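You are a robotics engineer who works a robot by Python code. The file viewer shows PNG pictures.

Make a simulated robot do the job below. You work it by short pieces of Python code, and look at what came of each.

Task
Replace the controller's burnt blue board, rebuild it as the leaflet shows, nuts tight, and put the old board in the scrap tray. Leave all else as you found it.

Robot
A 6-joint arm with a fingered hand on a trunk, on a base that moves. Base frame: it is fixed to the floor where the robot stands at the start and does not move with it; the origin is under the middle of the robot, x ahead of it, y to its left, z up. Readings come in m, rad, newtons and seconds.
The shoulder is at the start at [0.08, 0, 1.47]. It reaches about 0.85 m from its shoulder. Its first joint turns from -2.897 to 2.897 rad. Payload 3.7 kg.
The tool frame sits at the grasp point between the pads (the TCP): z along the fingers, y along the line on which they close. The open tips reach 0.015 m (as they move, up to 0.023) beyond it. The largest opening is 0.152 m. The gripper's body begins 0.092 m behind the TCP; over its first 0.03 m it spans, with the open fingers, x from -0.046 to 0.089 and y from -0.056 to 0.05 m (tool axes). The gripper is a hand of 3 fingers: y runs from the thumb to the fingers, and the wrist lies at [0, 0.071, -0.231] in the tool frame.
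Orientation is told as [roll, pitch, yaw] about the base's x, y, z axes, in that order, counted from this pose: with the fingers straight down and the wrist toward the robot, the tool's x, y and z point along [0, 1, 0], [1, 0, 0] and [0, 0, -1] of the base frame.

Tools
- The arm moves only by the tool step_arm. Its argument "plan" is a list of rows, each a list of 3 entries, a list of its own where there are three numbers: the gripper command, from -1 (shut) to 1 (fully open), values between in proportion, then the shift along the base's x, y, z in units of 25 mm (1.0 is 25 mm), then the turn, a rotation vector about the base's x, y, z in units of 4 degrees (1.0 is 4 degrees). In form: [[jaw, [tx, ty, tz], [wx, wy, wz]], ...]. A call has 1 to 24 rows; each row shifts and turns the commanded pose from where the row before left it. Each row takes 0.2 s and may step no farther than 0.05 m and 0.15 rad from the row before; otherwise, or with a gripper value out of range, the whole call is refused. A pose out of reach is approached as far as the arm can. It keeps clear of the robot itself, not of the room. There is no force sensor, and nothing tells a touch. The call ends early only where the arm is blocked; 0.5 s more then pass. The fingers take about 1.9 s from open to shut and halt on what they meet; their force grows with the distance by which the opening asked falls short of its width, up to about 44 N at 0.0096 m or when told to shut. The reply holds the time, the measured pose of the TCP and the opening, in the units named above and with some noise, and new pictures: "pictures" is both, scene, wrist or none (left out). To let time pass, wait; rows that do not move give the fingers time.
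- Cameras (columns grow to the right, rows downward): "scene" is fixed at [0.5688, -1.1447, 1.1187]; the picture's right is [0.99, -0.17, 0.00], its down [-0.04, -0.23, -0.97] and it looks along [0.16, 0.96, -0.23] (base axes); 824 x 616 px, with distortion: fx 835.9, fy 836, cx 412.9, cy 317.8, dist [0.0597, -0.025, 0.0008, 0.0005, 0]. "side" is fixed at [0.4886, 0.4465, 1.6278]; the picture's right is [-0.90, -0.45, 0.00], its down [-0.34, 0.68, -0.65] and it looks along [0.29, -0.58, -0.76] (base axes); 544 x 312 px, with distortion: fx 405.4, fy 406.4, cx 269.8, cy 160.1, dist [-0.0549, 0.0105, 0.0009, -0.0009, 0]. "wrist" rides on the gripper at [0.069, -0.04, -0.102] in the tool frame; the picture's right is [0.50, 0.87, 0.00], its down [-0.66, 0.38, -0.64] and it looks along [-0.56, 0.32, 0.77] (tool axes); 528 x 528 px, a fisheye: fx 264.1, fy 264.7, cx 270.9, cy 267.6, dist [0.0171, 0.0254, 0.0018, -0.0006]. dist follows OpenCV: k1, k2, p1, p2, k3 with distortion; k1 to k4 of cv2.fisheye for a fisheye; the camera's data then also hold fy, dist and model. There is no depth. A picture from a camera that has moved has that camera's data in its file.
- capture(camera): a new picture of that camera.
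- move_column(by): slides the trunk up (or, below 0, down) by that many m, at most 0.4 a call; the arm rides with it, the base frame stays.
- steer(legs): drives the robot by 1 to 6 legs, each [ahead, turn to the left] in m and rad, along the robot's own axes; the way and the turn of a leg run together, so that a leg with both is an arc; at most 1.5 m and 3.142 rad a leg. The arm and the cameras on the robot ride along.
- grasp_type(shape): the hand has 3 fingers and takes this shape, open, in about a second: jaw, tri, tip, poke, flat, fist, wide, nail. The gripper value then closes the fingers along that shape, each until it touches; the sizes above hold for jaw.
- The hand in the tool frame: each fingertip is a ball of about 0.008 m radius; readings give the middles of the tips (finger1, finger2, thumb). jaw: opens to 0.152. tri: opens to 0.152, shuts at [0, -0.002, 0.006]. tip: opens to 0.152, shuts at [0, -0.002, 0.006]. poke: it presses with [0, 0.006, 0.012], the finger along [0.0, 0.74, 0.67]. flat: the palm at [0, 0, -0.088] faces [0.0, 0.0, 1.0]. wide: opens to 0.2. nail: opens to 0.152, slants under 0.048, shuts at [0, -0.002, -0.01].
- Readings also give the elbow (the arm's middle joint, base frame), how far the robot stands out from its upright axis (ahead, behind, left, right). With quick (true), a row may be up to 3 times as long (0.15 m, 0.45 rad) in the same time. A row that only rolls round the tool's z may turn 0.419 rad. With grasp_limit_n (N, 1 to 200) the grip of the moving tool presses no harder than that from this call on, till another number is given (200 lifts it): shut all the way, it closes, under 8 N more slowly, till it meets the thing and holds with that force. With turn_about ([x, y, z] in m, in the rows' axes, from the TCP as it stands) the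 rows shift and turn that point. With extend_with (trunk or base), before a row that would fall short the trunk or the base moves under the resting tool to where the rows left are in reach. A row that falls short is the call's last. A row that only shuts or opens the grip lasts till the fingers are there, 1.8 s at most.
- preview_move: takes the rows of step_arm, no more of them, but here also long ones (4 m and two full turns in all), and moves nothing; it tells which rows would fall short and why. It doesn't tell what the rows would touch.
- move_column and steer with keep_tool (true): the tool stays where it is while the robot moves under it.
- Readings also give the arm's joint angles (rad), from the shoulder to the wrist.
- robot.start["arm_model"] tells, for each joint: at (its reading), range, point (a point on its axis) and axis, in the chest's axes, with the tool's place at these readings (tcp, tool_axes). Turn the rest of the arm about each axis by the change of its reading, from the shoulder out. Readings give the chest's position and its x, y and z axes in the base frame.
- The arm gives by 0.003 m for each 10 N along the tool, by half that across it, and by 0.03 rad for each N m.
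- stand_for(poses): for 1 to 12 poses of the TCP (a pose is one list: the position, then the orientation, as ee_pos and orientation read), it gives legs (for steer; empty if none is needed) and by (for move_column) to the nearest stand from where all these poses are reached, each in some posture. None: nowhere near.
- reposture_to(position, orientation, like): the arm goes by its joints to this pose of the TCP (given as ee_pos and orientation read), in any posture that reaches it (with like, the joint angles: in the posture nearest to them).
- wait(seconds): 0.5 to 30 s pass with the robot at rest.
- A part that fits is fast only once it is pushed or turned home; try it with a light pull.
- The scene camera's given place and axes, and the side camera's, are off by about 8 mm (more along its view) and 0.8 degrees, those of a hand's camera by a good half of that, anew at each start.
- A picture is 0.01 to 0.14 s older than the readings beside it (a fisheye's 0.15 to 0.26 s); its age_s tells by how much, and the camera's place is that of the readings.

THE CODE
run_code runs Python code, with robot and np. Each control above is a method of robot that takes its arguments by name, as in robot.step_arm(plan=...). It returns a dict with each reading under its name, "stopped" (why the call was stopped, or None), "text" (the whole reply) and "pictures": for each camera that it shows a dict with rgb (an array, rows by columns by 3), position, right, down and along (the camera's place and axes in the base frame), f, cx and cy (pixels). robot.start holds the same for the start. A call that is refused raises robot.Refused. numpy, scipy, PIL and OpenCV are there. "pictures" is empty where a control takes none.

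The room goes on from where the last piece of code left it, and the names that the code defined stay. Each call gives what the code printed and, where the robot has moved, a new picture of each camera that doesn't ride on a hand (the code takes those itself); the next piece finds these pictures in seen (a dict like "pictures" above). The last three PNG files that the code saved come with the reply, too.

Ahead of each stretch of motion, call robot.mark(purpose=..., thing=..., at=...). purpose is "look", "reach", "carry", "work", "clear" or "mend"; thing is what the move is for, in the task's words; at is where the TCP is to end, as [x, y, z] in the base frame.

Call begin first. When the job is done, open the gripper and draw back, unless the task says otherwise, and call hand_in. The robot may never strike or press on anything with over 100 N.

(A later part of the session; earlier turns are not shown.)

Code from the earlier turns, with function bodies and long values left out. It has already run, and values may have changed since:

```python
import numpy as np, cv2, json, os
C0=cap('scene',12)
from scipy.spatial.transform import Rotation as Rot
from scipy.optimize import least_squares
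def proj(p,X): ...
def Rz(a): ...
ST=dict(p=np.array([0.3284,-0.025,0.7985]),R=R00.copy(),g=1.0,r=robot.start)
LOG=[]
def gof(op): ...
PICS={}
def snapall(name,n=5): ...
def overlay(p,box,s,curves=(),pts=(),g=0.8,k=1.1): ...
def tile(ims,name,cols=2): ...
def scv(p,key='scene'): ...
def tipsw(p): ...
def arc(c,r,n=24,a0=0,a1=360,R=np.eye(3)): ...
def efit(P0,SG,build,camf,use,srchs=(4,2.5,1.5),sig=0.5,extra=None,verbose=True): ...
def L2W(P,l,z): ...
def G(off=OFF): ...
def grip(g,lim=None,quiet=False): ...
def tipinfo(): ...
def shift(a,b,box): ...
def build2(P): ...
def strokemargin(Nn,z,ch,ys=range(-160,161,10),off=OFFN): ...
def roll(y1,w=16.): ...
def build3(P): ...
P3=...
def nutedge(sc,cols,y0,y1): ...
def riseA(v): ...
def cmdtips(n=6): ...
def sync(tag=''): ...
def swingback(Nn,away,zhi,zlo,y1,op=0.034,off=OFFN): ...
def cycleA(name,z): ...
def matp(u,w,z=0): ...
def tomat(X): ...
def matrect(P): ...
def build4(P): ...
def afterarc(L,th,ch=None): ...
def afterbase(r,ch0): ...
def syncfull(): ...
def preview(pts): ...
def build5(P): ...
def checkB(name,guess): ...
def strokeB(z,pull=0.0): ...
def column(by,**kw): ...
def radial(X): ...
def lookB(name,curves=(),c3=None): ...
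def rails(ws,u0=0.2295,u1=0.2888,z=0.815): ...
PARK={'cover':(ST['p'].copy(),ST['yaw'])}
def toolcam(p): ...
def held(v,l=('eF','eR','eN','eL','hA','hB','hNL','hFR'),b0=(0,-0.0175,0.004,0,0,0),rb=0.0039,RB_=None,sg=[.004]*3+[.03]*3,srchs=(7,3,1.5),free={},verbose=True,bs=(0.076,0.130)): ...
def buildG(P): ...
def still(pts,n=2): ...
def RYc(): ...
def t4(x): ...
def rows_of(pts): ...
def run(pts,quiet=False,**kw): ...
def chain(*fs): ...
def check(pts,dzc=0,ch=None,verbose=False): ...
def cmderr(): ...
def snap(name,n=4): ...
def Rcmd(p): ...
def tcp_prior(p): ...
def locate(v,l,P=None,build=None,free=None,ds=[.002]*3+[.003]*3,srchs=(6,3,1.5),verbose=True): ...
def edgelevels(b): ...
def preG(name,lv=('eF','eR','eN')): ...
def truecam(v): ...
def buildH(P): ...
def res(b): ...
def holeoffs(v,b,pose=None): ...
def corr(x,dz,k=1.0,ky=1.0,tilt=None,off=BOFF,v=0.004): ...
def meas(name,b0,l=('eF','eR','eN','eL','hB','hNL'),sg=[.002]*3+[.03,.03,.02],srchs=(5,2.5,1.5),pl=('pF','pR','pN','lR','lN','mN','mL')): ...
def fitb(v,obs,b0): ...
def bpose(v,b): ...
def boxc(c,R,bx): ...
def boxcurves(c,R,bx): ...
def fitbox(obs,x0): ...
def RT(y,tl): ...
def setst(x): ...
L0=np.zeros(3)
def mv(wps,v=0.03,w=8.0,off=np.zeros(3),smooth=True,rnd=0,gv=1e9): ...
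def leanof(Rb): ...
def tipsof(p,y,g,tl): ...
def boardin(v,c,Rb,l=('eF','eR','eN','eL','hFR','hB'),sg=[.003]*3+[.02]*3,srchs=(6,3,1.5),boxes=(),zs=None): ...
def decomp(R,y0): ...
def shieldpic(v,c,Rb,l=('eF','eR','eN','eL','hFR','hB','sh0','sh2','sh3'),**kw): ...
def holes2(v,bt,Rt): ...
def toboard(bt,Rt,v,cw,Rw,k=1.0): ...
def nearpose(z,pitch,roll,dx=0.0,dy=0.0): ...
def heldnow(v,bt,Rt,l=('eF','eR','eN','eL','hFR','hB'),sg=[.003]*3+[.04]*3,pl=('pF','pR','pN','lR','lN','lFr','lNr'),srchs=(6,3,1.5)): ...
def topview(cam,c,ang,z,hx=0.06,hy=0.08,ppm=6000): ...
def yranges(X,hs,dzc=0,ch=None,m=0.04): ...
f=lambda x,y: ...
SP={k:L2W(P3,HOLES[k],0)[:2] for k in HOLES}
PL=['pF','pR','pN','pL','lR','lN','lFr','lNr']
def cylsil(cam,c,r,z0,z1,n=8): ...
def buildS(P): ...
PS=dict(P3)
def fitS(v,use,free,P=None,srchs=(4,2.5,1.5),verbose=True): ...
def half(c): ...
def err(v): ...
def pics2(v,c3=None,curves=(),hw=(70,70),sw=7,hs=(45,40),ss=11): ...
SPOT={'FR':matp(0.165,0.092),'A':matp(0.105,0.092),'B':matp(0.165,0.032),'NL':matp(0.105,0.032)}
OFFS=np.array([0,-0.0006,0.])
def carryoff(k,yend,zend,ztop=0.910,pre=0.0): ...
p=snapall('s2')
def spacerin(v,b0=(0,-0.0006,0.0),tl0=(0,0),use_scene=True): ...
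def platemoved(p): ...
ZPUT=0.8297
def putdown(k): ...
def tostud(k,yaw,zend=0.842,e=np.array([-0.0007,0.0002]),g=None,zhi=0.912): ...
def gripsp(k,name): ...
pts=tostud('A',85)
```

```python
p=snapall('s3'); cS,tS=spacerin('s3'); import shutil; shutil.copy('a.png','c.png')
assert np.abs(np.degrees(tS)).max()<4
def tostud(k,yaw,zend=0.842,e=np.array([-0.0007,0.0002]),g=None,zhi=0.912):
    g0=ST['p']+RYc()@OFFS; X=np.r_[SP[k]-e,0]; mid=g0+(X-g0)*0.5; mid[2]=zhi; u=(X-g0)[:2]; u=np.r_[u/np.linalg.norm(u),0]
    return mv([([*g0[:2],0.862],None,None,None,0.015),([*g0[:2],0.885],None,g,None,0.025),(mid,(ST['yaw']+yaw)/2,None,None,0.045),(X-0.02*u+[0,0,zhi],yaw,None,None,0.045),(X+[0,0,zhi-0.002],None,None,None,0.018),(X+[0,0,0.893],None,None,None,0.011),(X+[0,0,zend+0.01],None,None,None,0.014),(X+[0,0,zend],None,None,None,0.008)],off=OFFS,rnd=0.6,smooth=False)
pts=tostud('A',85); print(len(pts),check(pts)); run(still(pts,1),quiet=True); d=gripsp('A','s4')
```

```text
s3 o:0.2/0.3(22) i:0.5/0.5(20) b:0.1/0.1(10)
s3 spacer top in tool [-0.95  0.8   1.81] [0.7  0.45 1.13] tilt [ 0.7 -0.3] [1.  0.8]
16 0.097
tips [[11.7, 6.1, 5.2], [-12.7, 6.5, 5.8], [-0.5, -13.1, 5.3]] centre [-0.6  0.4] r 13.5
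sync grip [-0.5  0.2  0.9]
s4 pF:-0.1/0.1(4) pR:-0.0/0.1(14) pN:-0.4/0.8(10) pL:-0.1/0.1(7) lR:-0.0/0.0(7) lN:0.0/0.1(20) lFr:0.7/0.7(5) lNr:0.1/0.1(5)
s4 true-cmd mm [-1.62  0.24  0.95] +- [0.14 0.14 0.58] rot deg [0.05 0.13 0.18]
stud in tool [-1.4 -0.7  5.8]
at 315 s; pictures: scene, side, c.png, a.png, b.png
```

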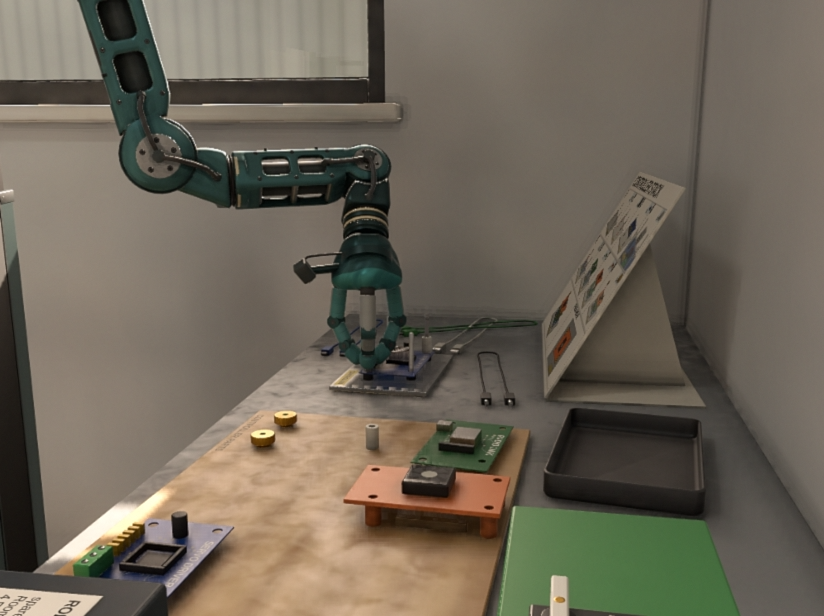

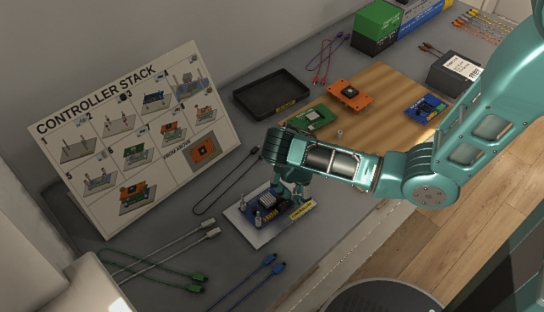

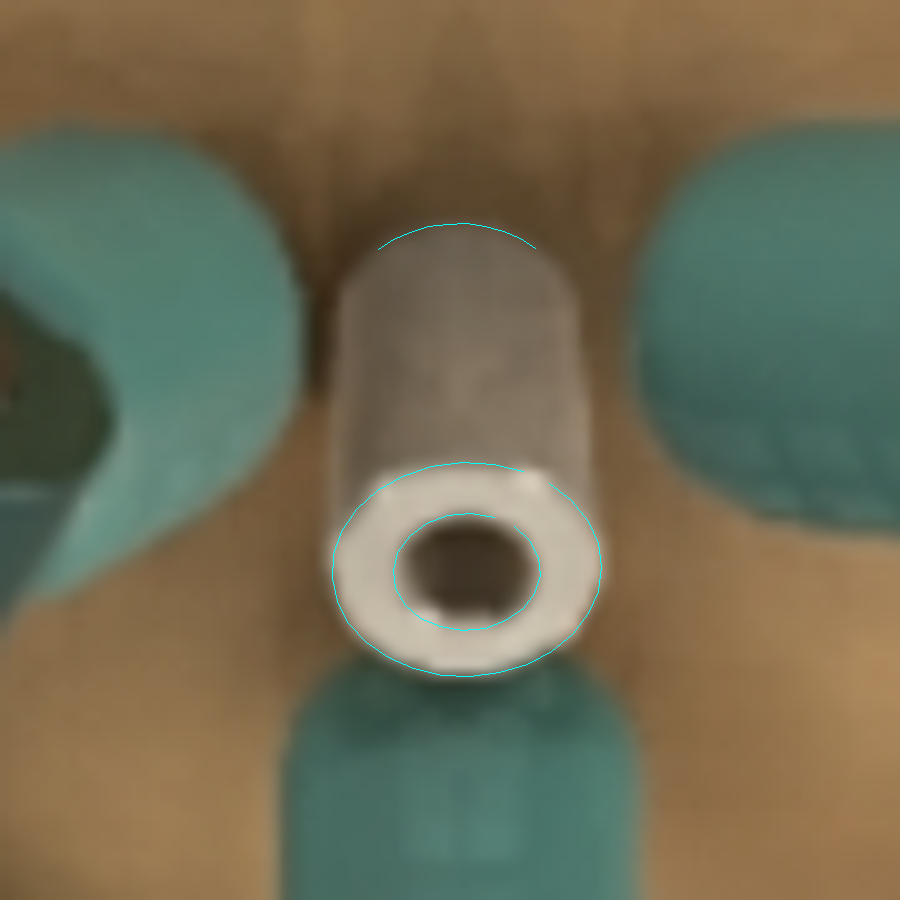

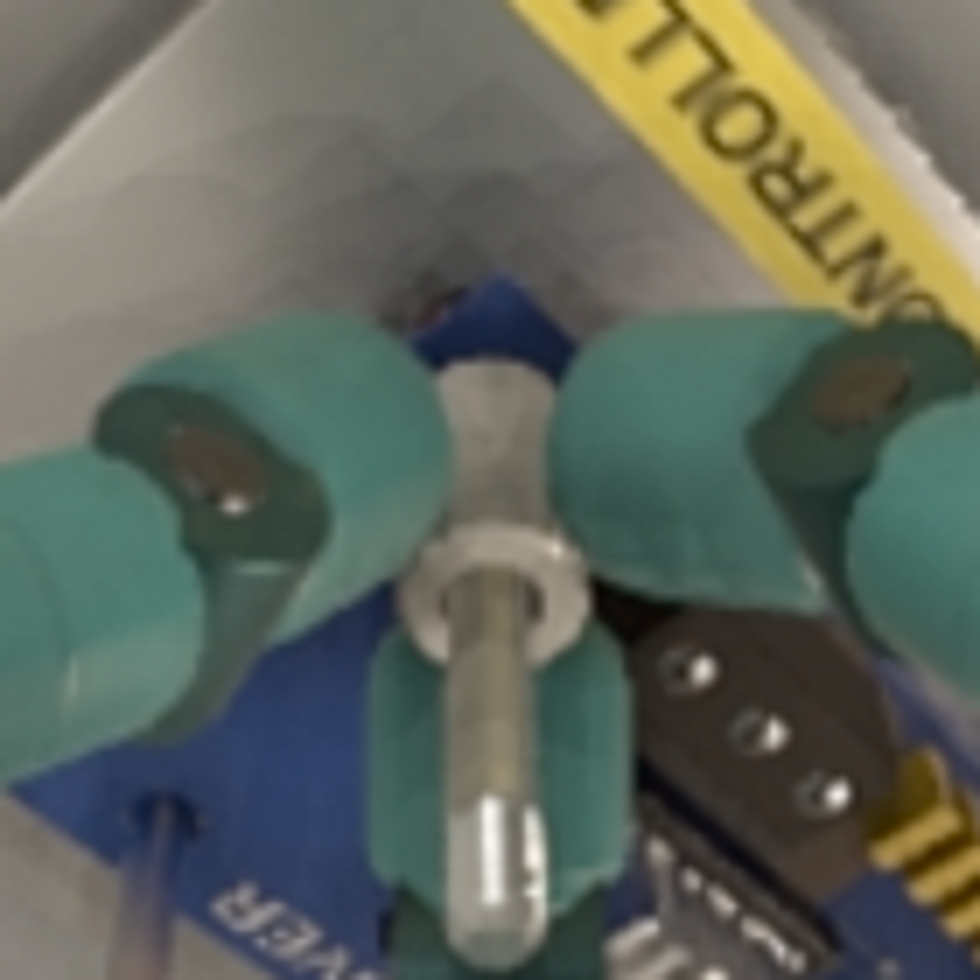

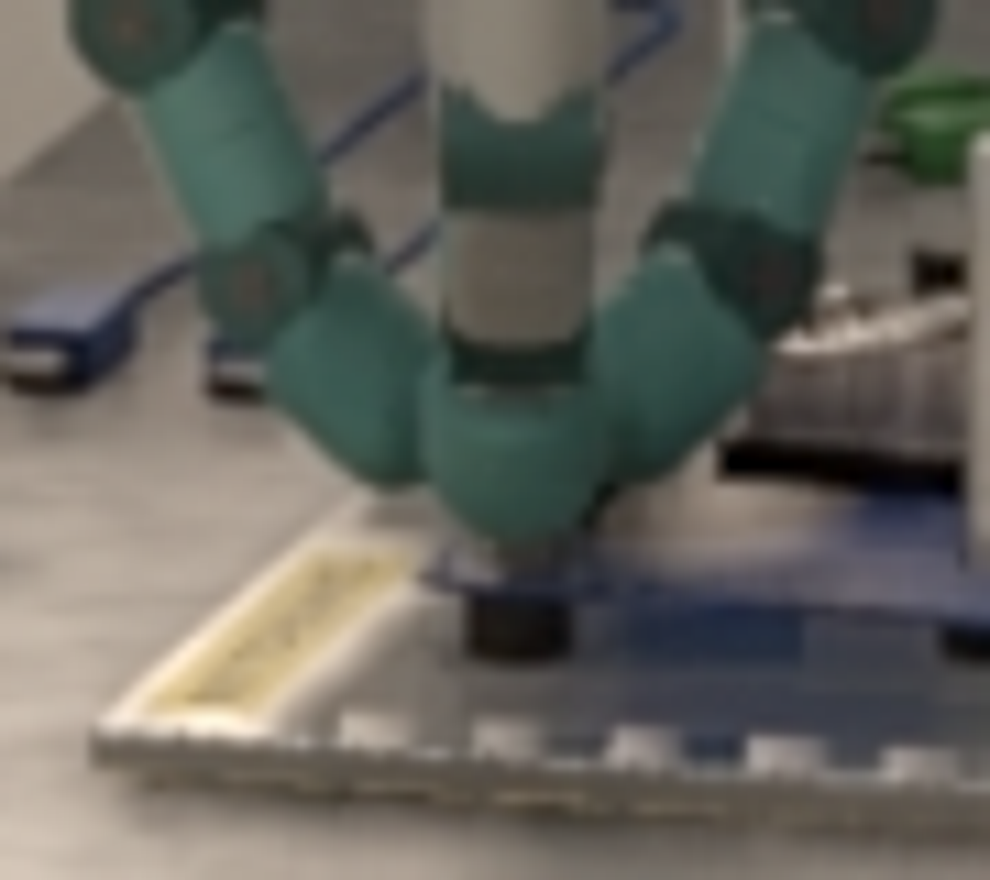

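```python
def carryoff(k,yend,d,ztop=0.912):
    g0=ST['p']+RYc()@OFFS+RYc()@np.r_[0.8*(d[:2]-[-0.0002,-0.0004]),0]; S=SPOT[k]; mid=g0+(S-g0)*0.55; mid[2]=ztop
    zend=ZPUT+0.6*(d[2]-0.005); u=(S-g0)[:2]; u=np.r_[u/np.linalg.norm(u),0]
    a=mv([([*g0[:2],g0[2]+0.005],None,None,None,0.005),([*g0[:2],0.905],None,None,None,0.010)],off=OFFS,smooth=False)
    return chain(lambda:a,lambda:mv([([*g0[:2],ztop+0.006],None,None,None,0.011),(mid,(ST['yaw']+yend)/2,None,None,0.042),(S-0.012*u+[0,0,zend+0.045],yend,None,None,0.042),(S+[0,0,zend+0.030],None,None,None,0.02),(S+[0,0,zend+0.007],None,None,None,0.013),(S+[0,0,zend],None,None,None,0.004)],off=OFFS,rnd=0.6,smooth=False))
def putdown(k,name):
    sync('put'); p=snapall(name+'h'); c,tl=spacerin(name+'h'); assert np.abs(np.degrees(tl)).max()<6 and abs(c[2])<0.005
    PARK['sp'+k]=(ST['p']+RYc()@OFFS,ST['yaw'])
    robot.mark(purpose='clear',thing='white spacer',at=[*map(float,ST['p'][:2]),0.87])
    grip(gof(0.024),6,quiet=True)
    p=snapall(name); c,tl=spacerin(name); shutil.copy('a.png','c.png'); assert np.abs(np.degrees(tl)).max()<4
robot.mark(purpose='carry',thing='white spacer',at=[*map(float,SPOT['A'][:2]),0.831])
pts=carryoff('A',75,d); print(len(pts),check(pts)); assert check(pts)>0.02; run(still(pts,1),quiet=True); putdown('A','s5')
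robot.mark(purpose='reach',thing='white spacer',at=[*map(float,SP['B']),0.842])
pts=tostud('B',86,e=np.array([-0.0011,0.0002])); print(len(pts),check(pts)); assert check(pts)>0.02
run(still(pts,1),quiet=True); d=gripsp('B','s6')
```

```text
19 0.079
s5h o:-0.1/0.3(7) i:0.8/0.8(20) b:0.1/0.1(7)
s5h spacer top in tool [-1.71  0.47  0.26] [0.9  0.64 1.49] tilt [-0.4 -0.9] [1.6 1. ]
s5 o:0.1/0.2(20) i:0.8/0.8(20) b:0.1/0.1(10)
s5 spacer top in tool [-2.43  1.22  0.8 ] [0.73 0.45 1.16] tilt [ 0.6 -1.1] [1.  0.8]
18 0.101
tips [[12.2, 7.1, 5.3], [-10.0, 5.2, 6.4], [-0.4, -12.6, 5.7]] centre [ 1.6 -0. ] r 12.7
s6 pF:-0.0/0.1(13) pR:0.0/0.1(6) pN:-0.0/0.3(11) pL:0.0/0.1(6)
s6 true-cmd mm [-0.71 -0.12 -0.04] +- [0.25 0.33 0.26] rot deg [-0.03  0.23  0.25]
stud in tool [ 0.4 -0.3  4. ]
at 326 s; pictures: scene, side, c.png, a.png, b.png
```

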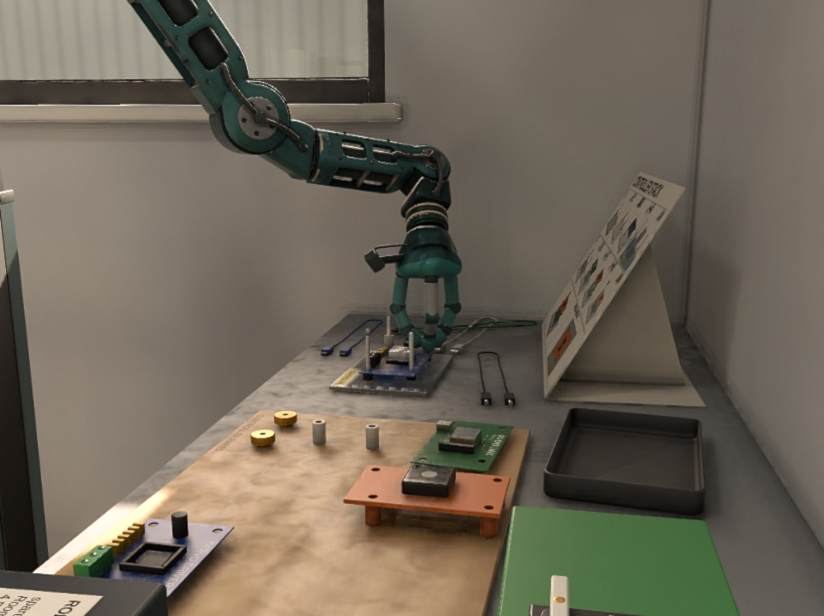

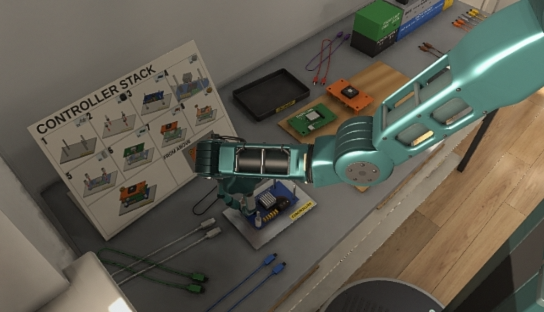

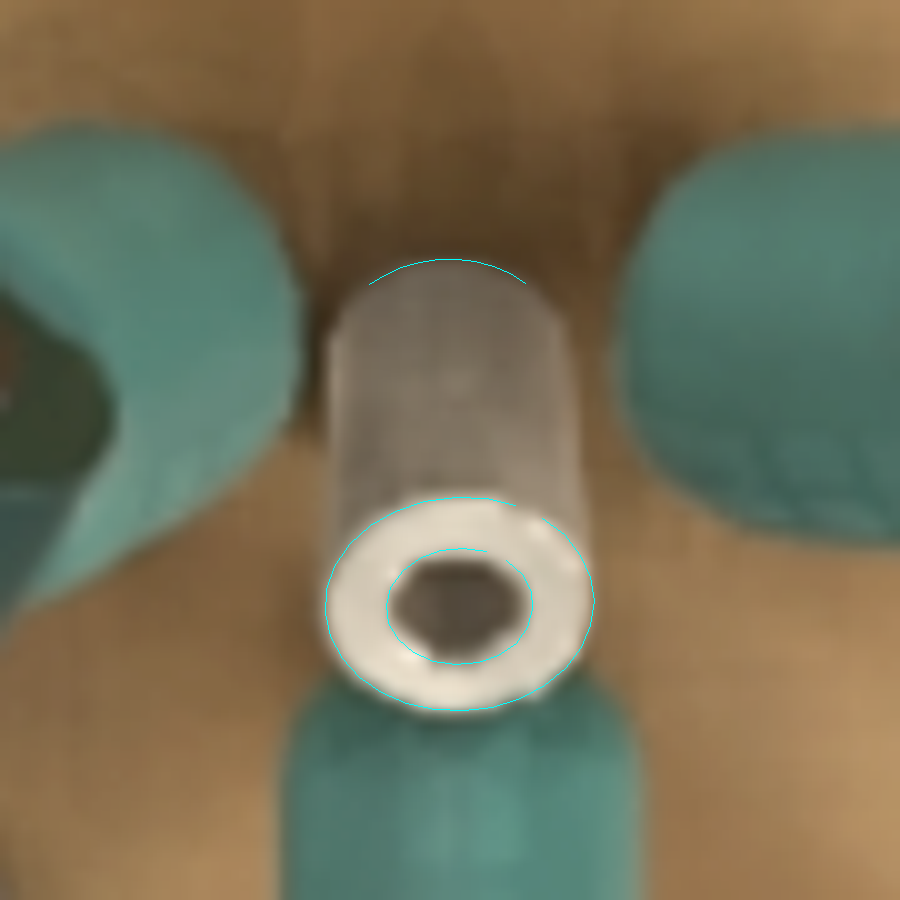

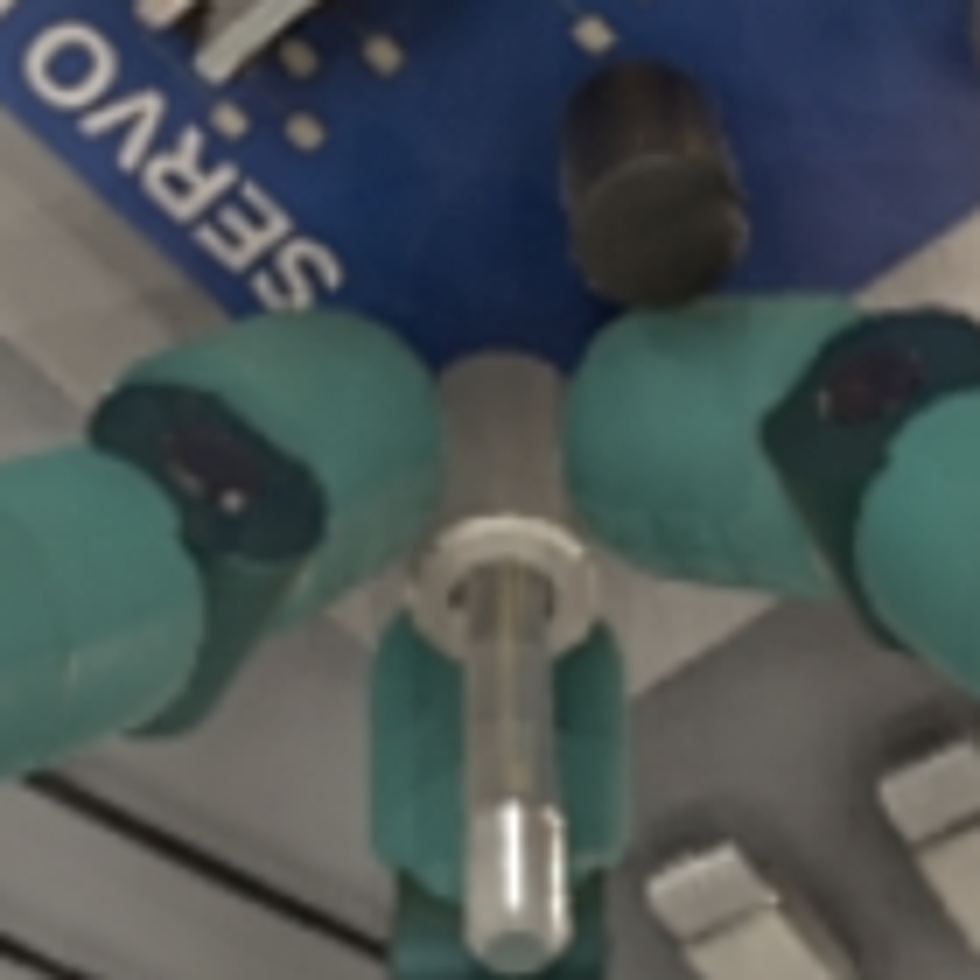

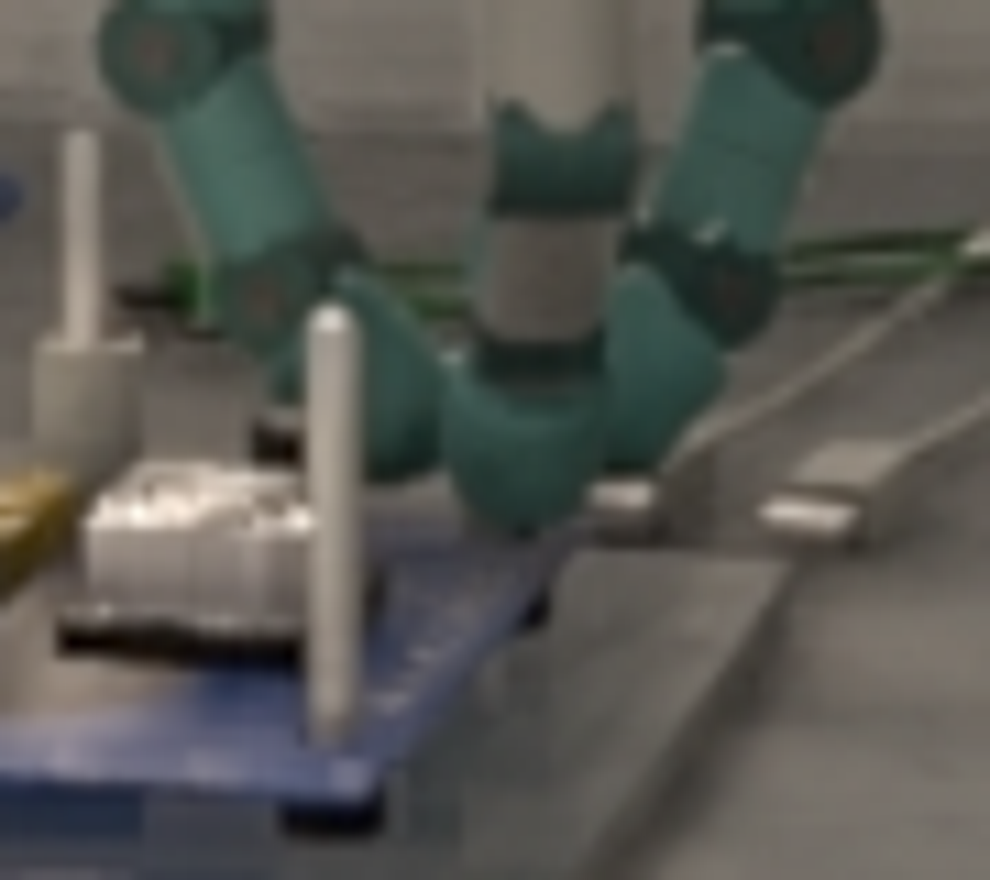

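```python
p=snapall('s6b'); tc=toolcam(p); u=proj(tc,[0,0,0.01])[0].astype(int)
tile([overlay(toolcam(PICS[v]),(u[0]-45,u[1]-45,u[0]+45,u[1]+45),6) for v in('s1','s4','s6','s6b')],'a.png',2)
print([ (c['g'],r['opening'],r['clock']) for c,r in LOG[-3:]])
for y in (90,95,100,105): print(y,check([(np.r_[SP['NL'],z],y,0,L0) for z in(0.842,0.918)]))
```

```text
[(-0.6842105263157894, 0.0232, 320.8), (-0.6842105263157894, 0.0233, 324.8), (-0.881578947368421, 0.0123, 325.9)]
90 0.005
95 0.052
100 0.099
105 0.148
at 326 s; pictures: a.png
```

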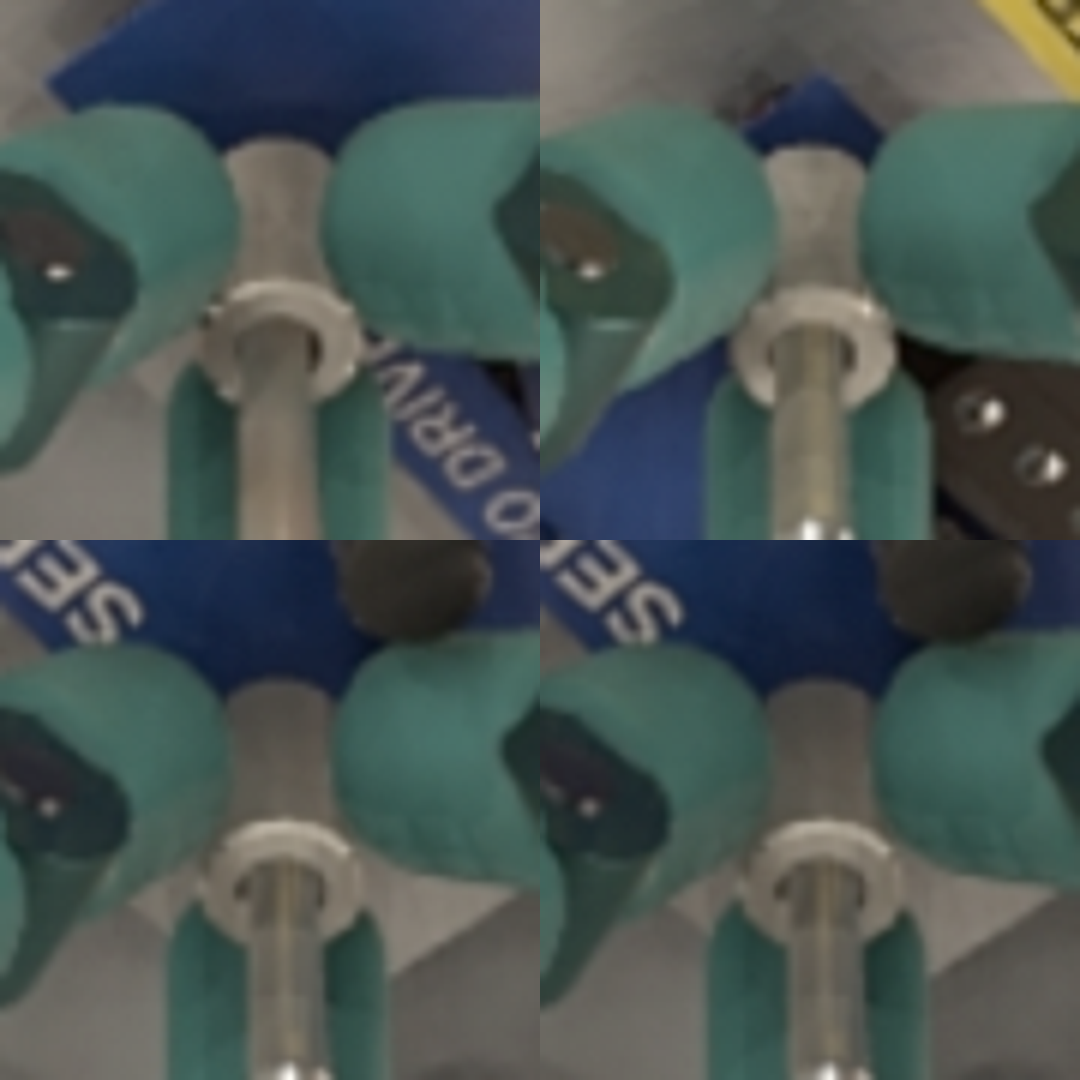

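```python
robot.mark(purpose='carry',thing='white spacer',at=[*map(float,SPOT['B'][:2]),0.831])
pts=carryoff('B',82,d); print(len(pts),check(pts)); assert check(pts)>0.02
run(pts[:4],quiet=True); p=snapall('s6c'); print(ST['r']['opening'],ST['r']['fingertips'])
c,tl=spacerin('s6c'); im=overlay(toolcam(p),(u[0]-45,u[1]-45,u[0]+45,u[1]+45),6); im.save('d.png'); assert abs(c[2])<0.004
run(still(pts[4:],1),quiet=True); putdown('B','s7')
robot.mark(purpose='reach',thing='white spacer',at=[*map(float,SP['NL']),0.843])
pts=tostud('NL',97,zend=0.843,e=np.array([-0.0011,0.0002])); print(len(pts),check(pts)); assert check(pts)>0.02
run(still(pts,1),quiet=True); d=gripsp('NL','s8')
```

```text
20 0.093
0.0128 [[0.0114, 0.007, 0.0044], [-0.0104, 0.0056, 0.0044], [-0.0004, -0.0126, 0.0057]]
s6c o:-0.3/0.3(5) i:0.0/0.4(20) b:0.0/0.1(7)
s6c spacer top in tool [-0.08  0.01 -0.73] [0.86 0.54 1.38] tilt [-1.2 -1. ] [1.5 1. ]
sync put [ 0.2 -0.4 -1.1]
s7h o:-0.0/0.2(7) i:0.6/0.6(20) b:0.1/0.1(7)
s7h spacer top in tool [-1.15  0.5   1.02] [0.83 0.52 1.3 ] tilt [-1.2 -1.1] [1.6 1. ]
s7 o:-0.1/0.1(21) i:0.8/0.8(20) b:0.0/0.1(10)
s7 spacer top in tool [-0.54  0.47  1.02] [0.69 0.44 1.11] tilt [-0.2 -0.8] [1.  0.8]
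17 0.101
tips [[12.4, 7.6, 6.2], [-11.3, 6.5, 4.1], [-0.1, -14.1, 5.2]] centre [ 0.9 -0.2] r 13.9
sync grip [ 0.7 -0.2  0.4]
s8 pF:-0.0/0.1(14) pR:-0.0/0.1(10) pN:0.1/0.3(17) pL:-0.0/0.1(6) lN:-0.0/0.0(14) lFr:0.6/0.6(2)
s8 true-cmd mm [-1.91  0.34  0.88] +- [0.29 0.27 0.31] rot deg [-0.05  0.32  0.07]
stud in tool [-0.2 -0.5  6.3]
at 337 s; pictures: scene, side, c.png, a.png, b.png
```

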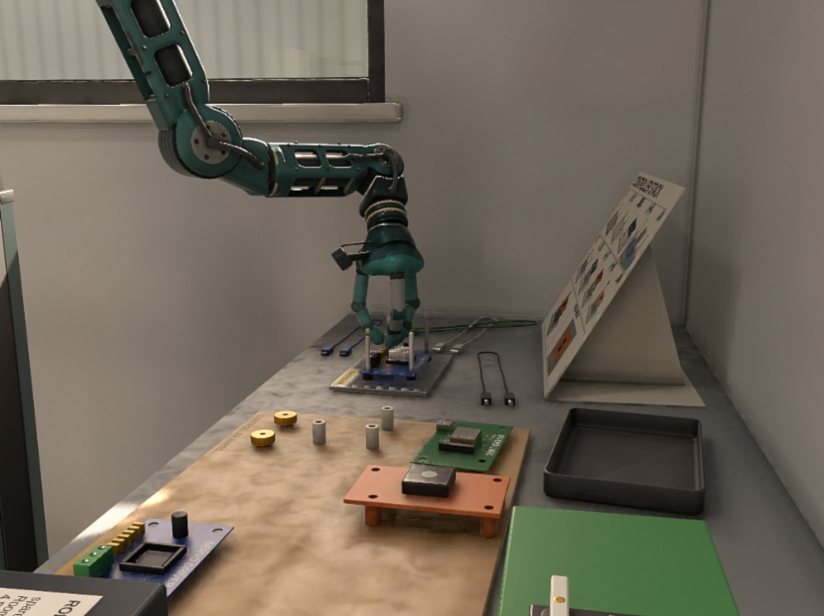

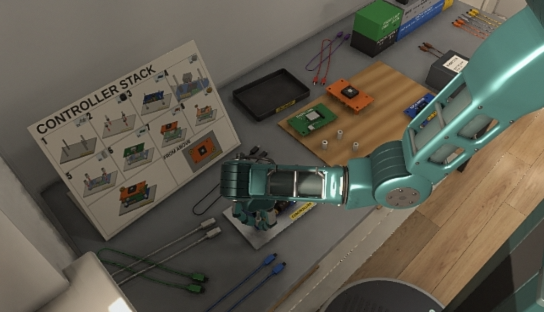

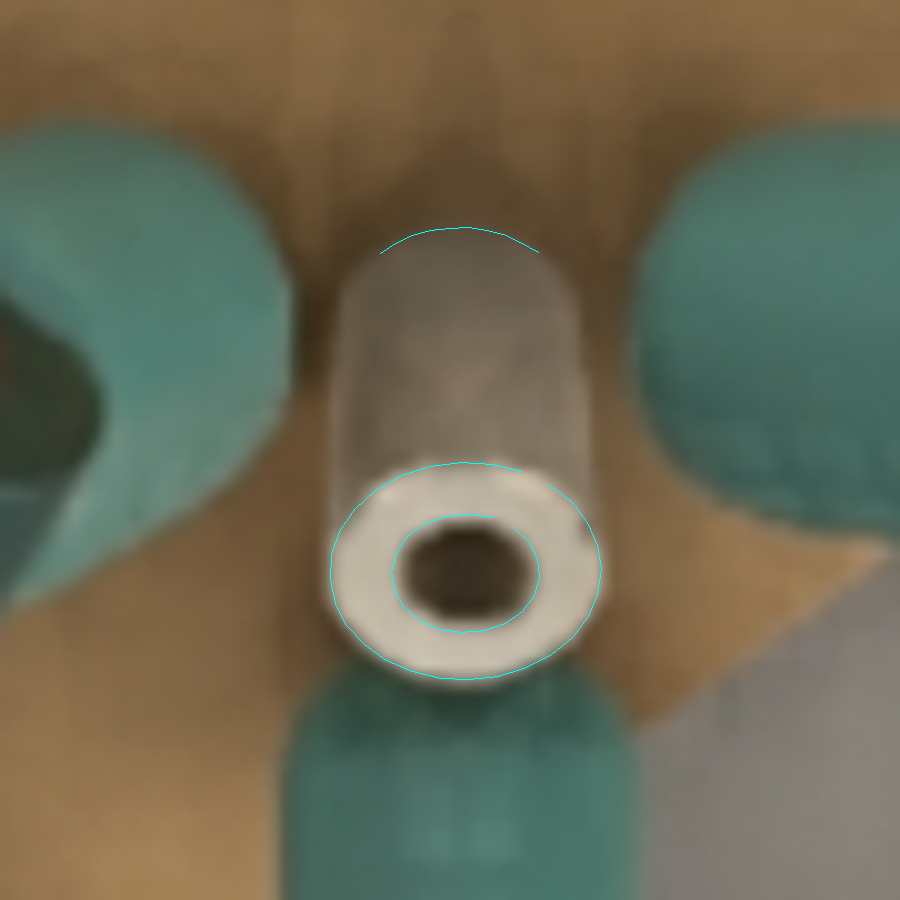

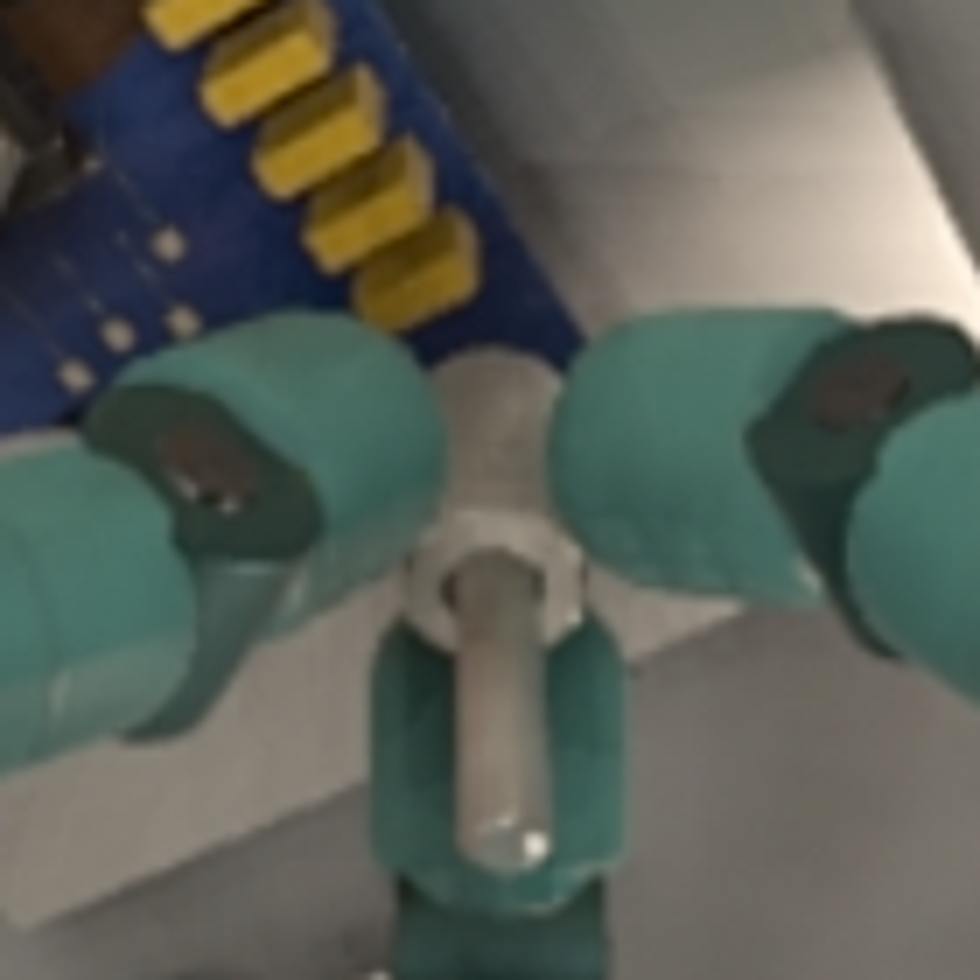

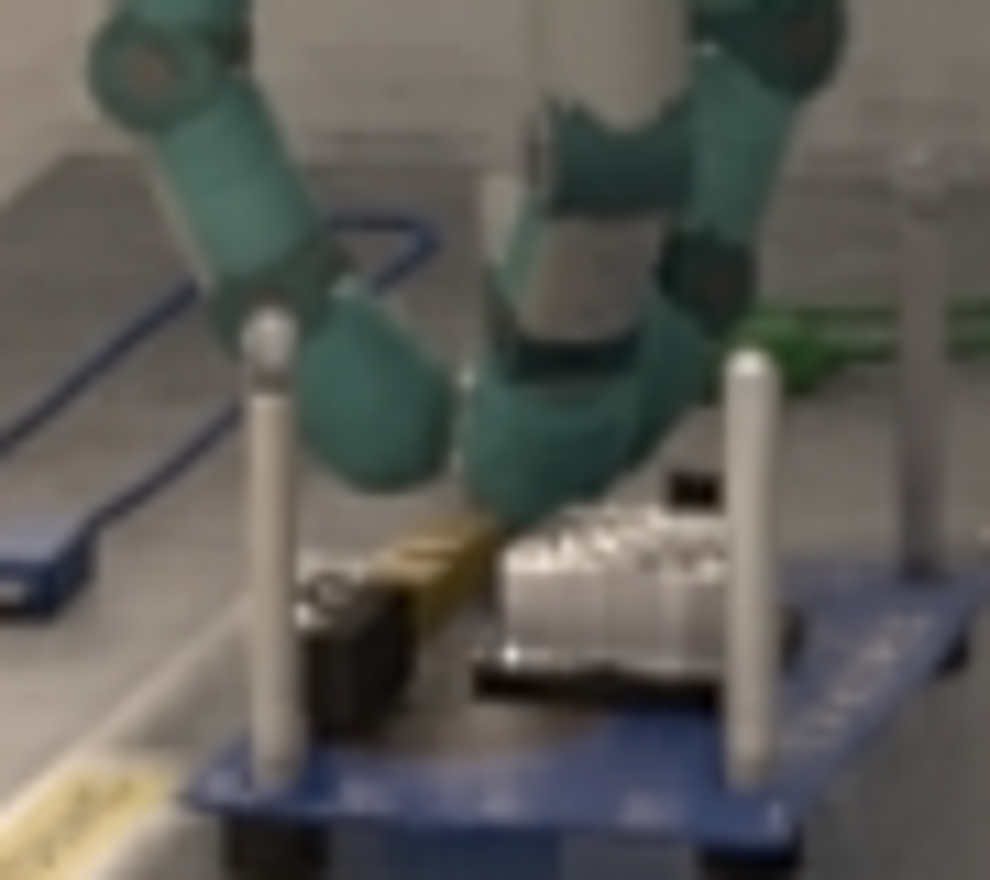

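```python
robot.mark(purpose='carry',thing='white spacer',at=[*map(float,SPOT['NL'][:2]),0.831])
pts=carryoff('NL',92,d); print(len(pts),check(pts)); assert check(pts)>0.02
run(still(pts,1),quiet=True); putdown('NL','s9')
SK=L2W(P3,[0.0035,0.0005],0)
robot.mark(purpose='reach',thing='heat sink',at=[*map(float,SK[:2]),0.84])
g0=ST['p'].copy(); X=L2W(P3,[0.0005,0.0005],0); mid=g0+(X-g0)*0.45; mid[2]=0.912
pts=mv([([*g0[:2],0.862],None,None,None,0.015),([*g0[:2],0.885],95,None,None,0.025),(mid,122,gof(0.034),None,0.045),(X+[0,0,0.91],154,gof(0.042),None,0.04),(X+[0,0,0.898],157.4,None,None,0.01)],rnd=0.6,smooth=False)
print(len(pts),check(pts)); run(still(pts,3)); sync('k')
p=snapall('k0'); Q,t,R=locate('k0',PL,P3,build3,ds=[.002]*3+[.003,.003,.005])
pics2('k0',c3=SK+[0,0,0.83],hw=(85,85),sw=6)
topview(truecam('k0'),P3['c'],P3['phi'],0.836,hx=0.04,hy=0.05,ppm=10000).save('c.png')
```

```text
20 0.084
s9h o:-0.0/0.1(4) i:0.4/0.4(19) b:0.0/0.1(8)
s9h spacer top in tool [-0.74  0.1   0.72] [0.93 0.59 1.54] tilt [ 0.5 -0.5] [1.3 0.9]
s9 o:0.1/0.2(21) i:0.9/0.9(20) b:0.0/0.1(10)
s9 spacer top in tool [-1.43  0.79  1.57] [0.75 0.46 1.21] tilt [ 0.4 -1.1] [1.  0.8]
12 0.401
t 346.3 cmd [ 0.7377 -0.042   0.898 ] 157.4 | d(mm) [-0.3 -0.1 -0.1] ori [  0.5   0.2 157.3] open 0.0434 stop None chest z 1.4394
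sync k [-1.   0.4 -0.4]
k0 pF:-0.0/0.0(18) pR:-0.0/0.1(14) pN:-0.5/0.7(10) pL:0.1/0.1(6) lR:0.2/0.2(7) lN:0.1/0.1(18) lFr:0.3/0.3(5) lNr:0.1/0.1(5)
k0 true-cmd mm [ 0.18 -0.19  1.57] +- [0.33 0.32 0.32] rot deg [-0.28 -0.02 -0.1 ]
at 346 s; pictures: scene, side, a.png, b.png, c.png
```

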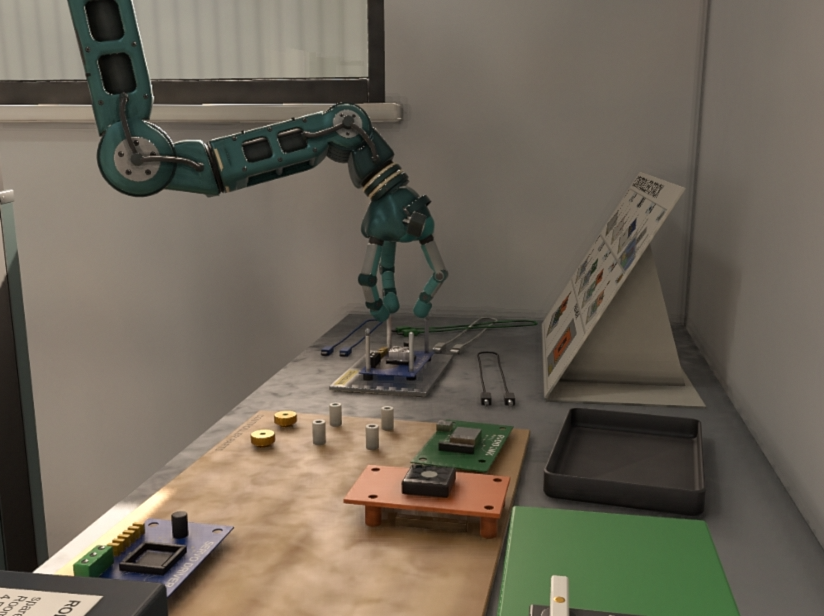

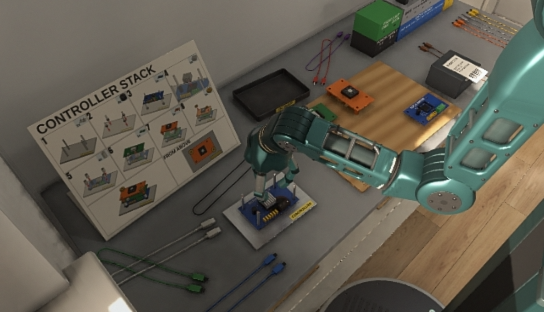

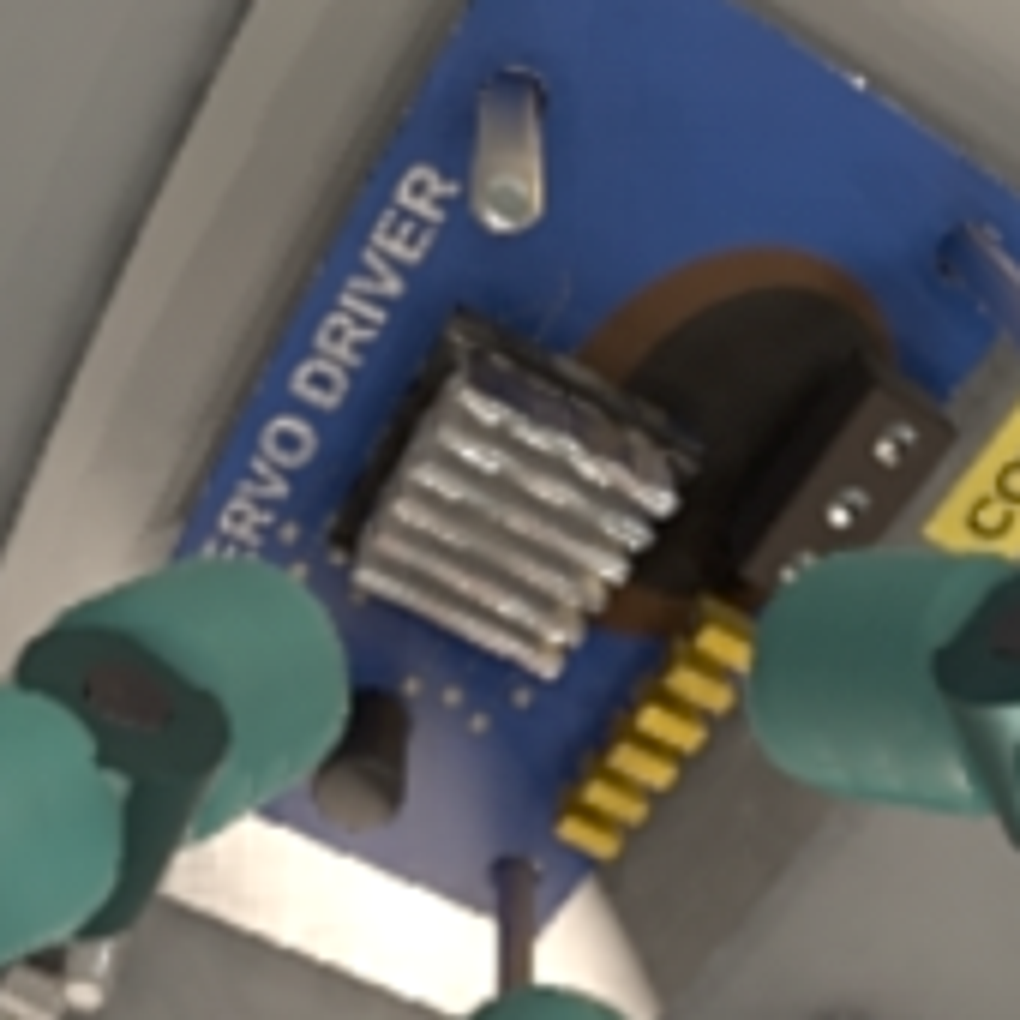

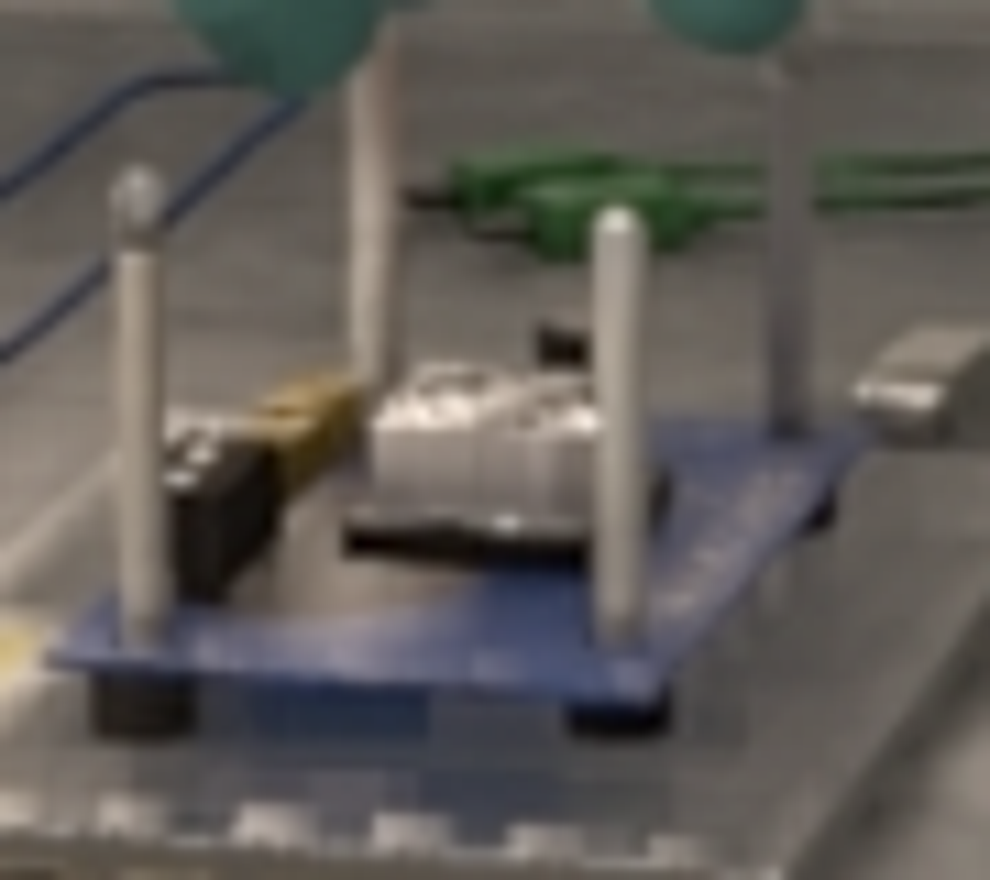

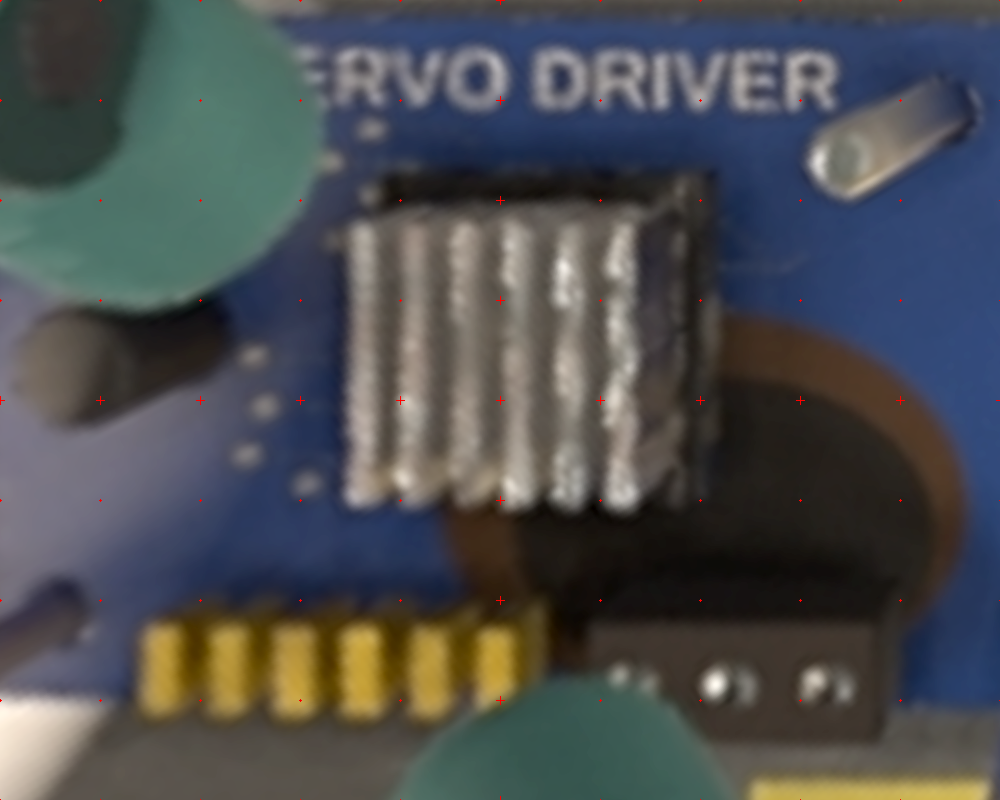

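```python
def fitboxw(obs,x0,c,R,fix={}):
    def full(x):
        x=np.array(x); 
        for k,v_ in fix.items(): x[k]=v_
        return x
    def res(bx):
        T,Bo=boxc(c,R,full(bx)); return np.concatenate([proj(cam,(T if top else Bo)[idx])[0]-uv for cam,idx,top,uv in obs]+[(bx-np.array(x0))/0.02])
    r=least_squares(res,x0,x_scale=0.001); print(np.round(full(r.x)*1000,1),np.round(r.fun[:-5],1)); return full(r.x)
cw=truecam('k0'); cs=scv('k0'); uw=proj(cw,SK+[0,0,0.83])[0].astype(int); us=proj(cs,SK+[0,0,0.83])[0].astype(int)
fw=lambda x,y:np.array([x/6+uw[0]-85-0.42,y/6+uw[1]-85-0.42]); fs=lambda x,y:np.array([x/11+us[0]-45-0.45,y/11+us[1]-40-0.45])
cB=L2W(P3,PS['bo'],0.8182); RBw=Rz(P3['phi'])
SINK=fitboxw([(cw,0,1,fw(467,384)),(cw,1,1,fw(352,583)),(cw,2,1,fw(555,680)),(cw,3,1,fw(682,500)),(cs,3,1,fs(372,422)),(cs,2,1,fs(412,362))],[-.011,.018,-.014,.014,.018],cB,RBw)
FRAME=fitboxw([(cw,0,0,fw(458,306)),(cw,1,1,fw(330,542)),(cw,3,1,fw(703,455)),(cs,3,0,fs(343,553)),(cs,3,1,fs(341,512))],[-.014,.021,-.017,.017,.005],cB,RBw)
X=L2W(P3,[0.0008,0.0005],0)-[0.0,0,0]; zt=0.8182+SINK[4]; print(zt)
pics2('k0',c3=SK+[0,0,0.83],hw=(50,50),sw=9,curves=boxcurves(cB,RBw,SINK)+boxcurves(cB,RBw,FRAME))
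```

```text
[-11.2  17.3 -14.1  14.7  17.8] [-0.   0.1  0.1 -0.2  0.3  0.3 -0.2 -0.1 -0.6 -0.2  1.   0.2]
[-13.7  20.7 -16.7  16.6   6.4] [-0.1 -0.   0.1  0.  -0.2  0.  -0.2  0.8 -0.1  0. ]
0.8359720836962996
at 346 s; pictures: a.png, b.png
```

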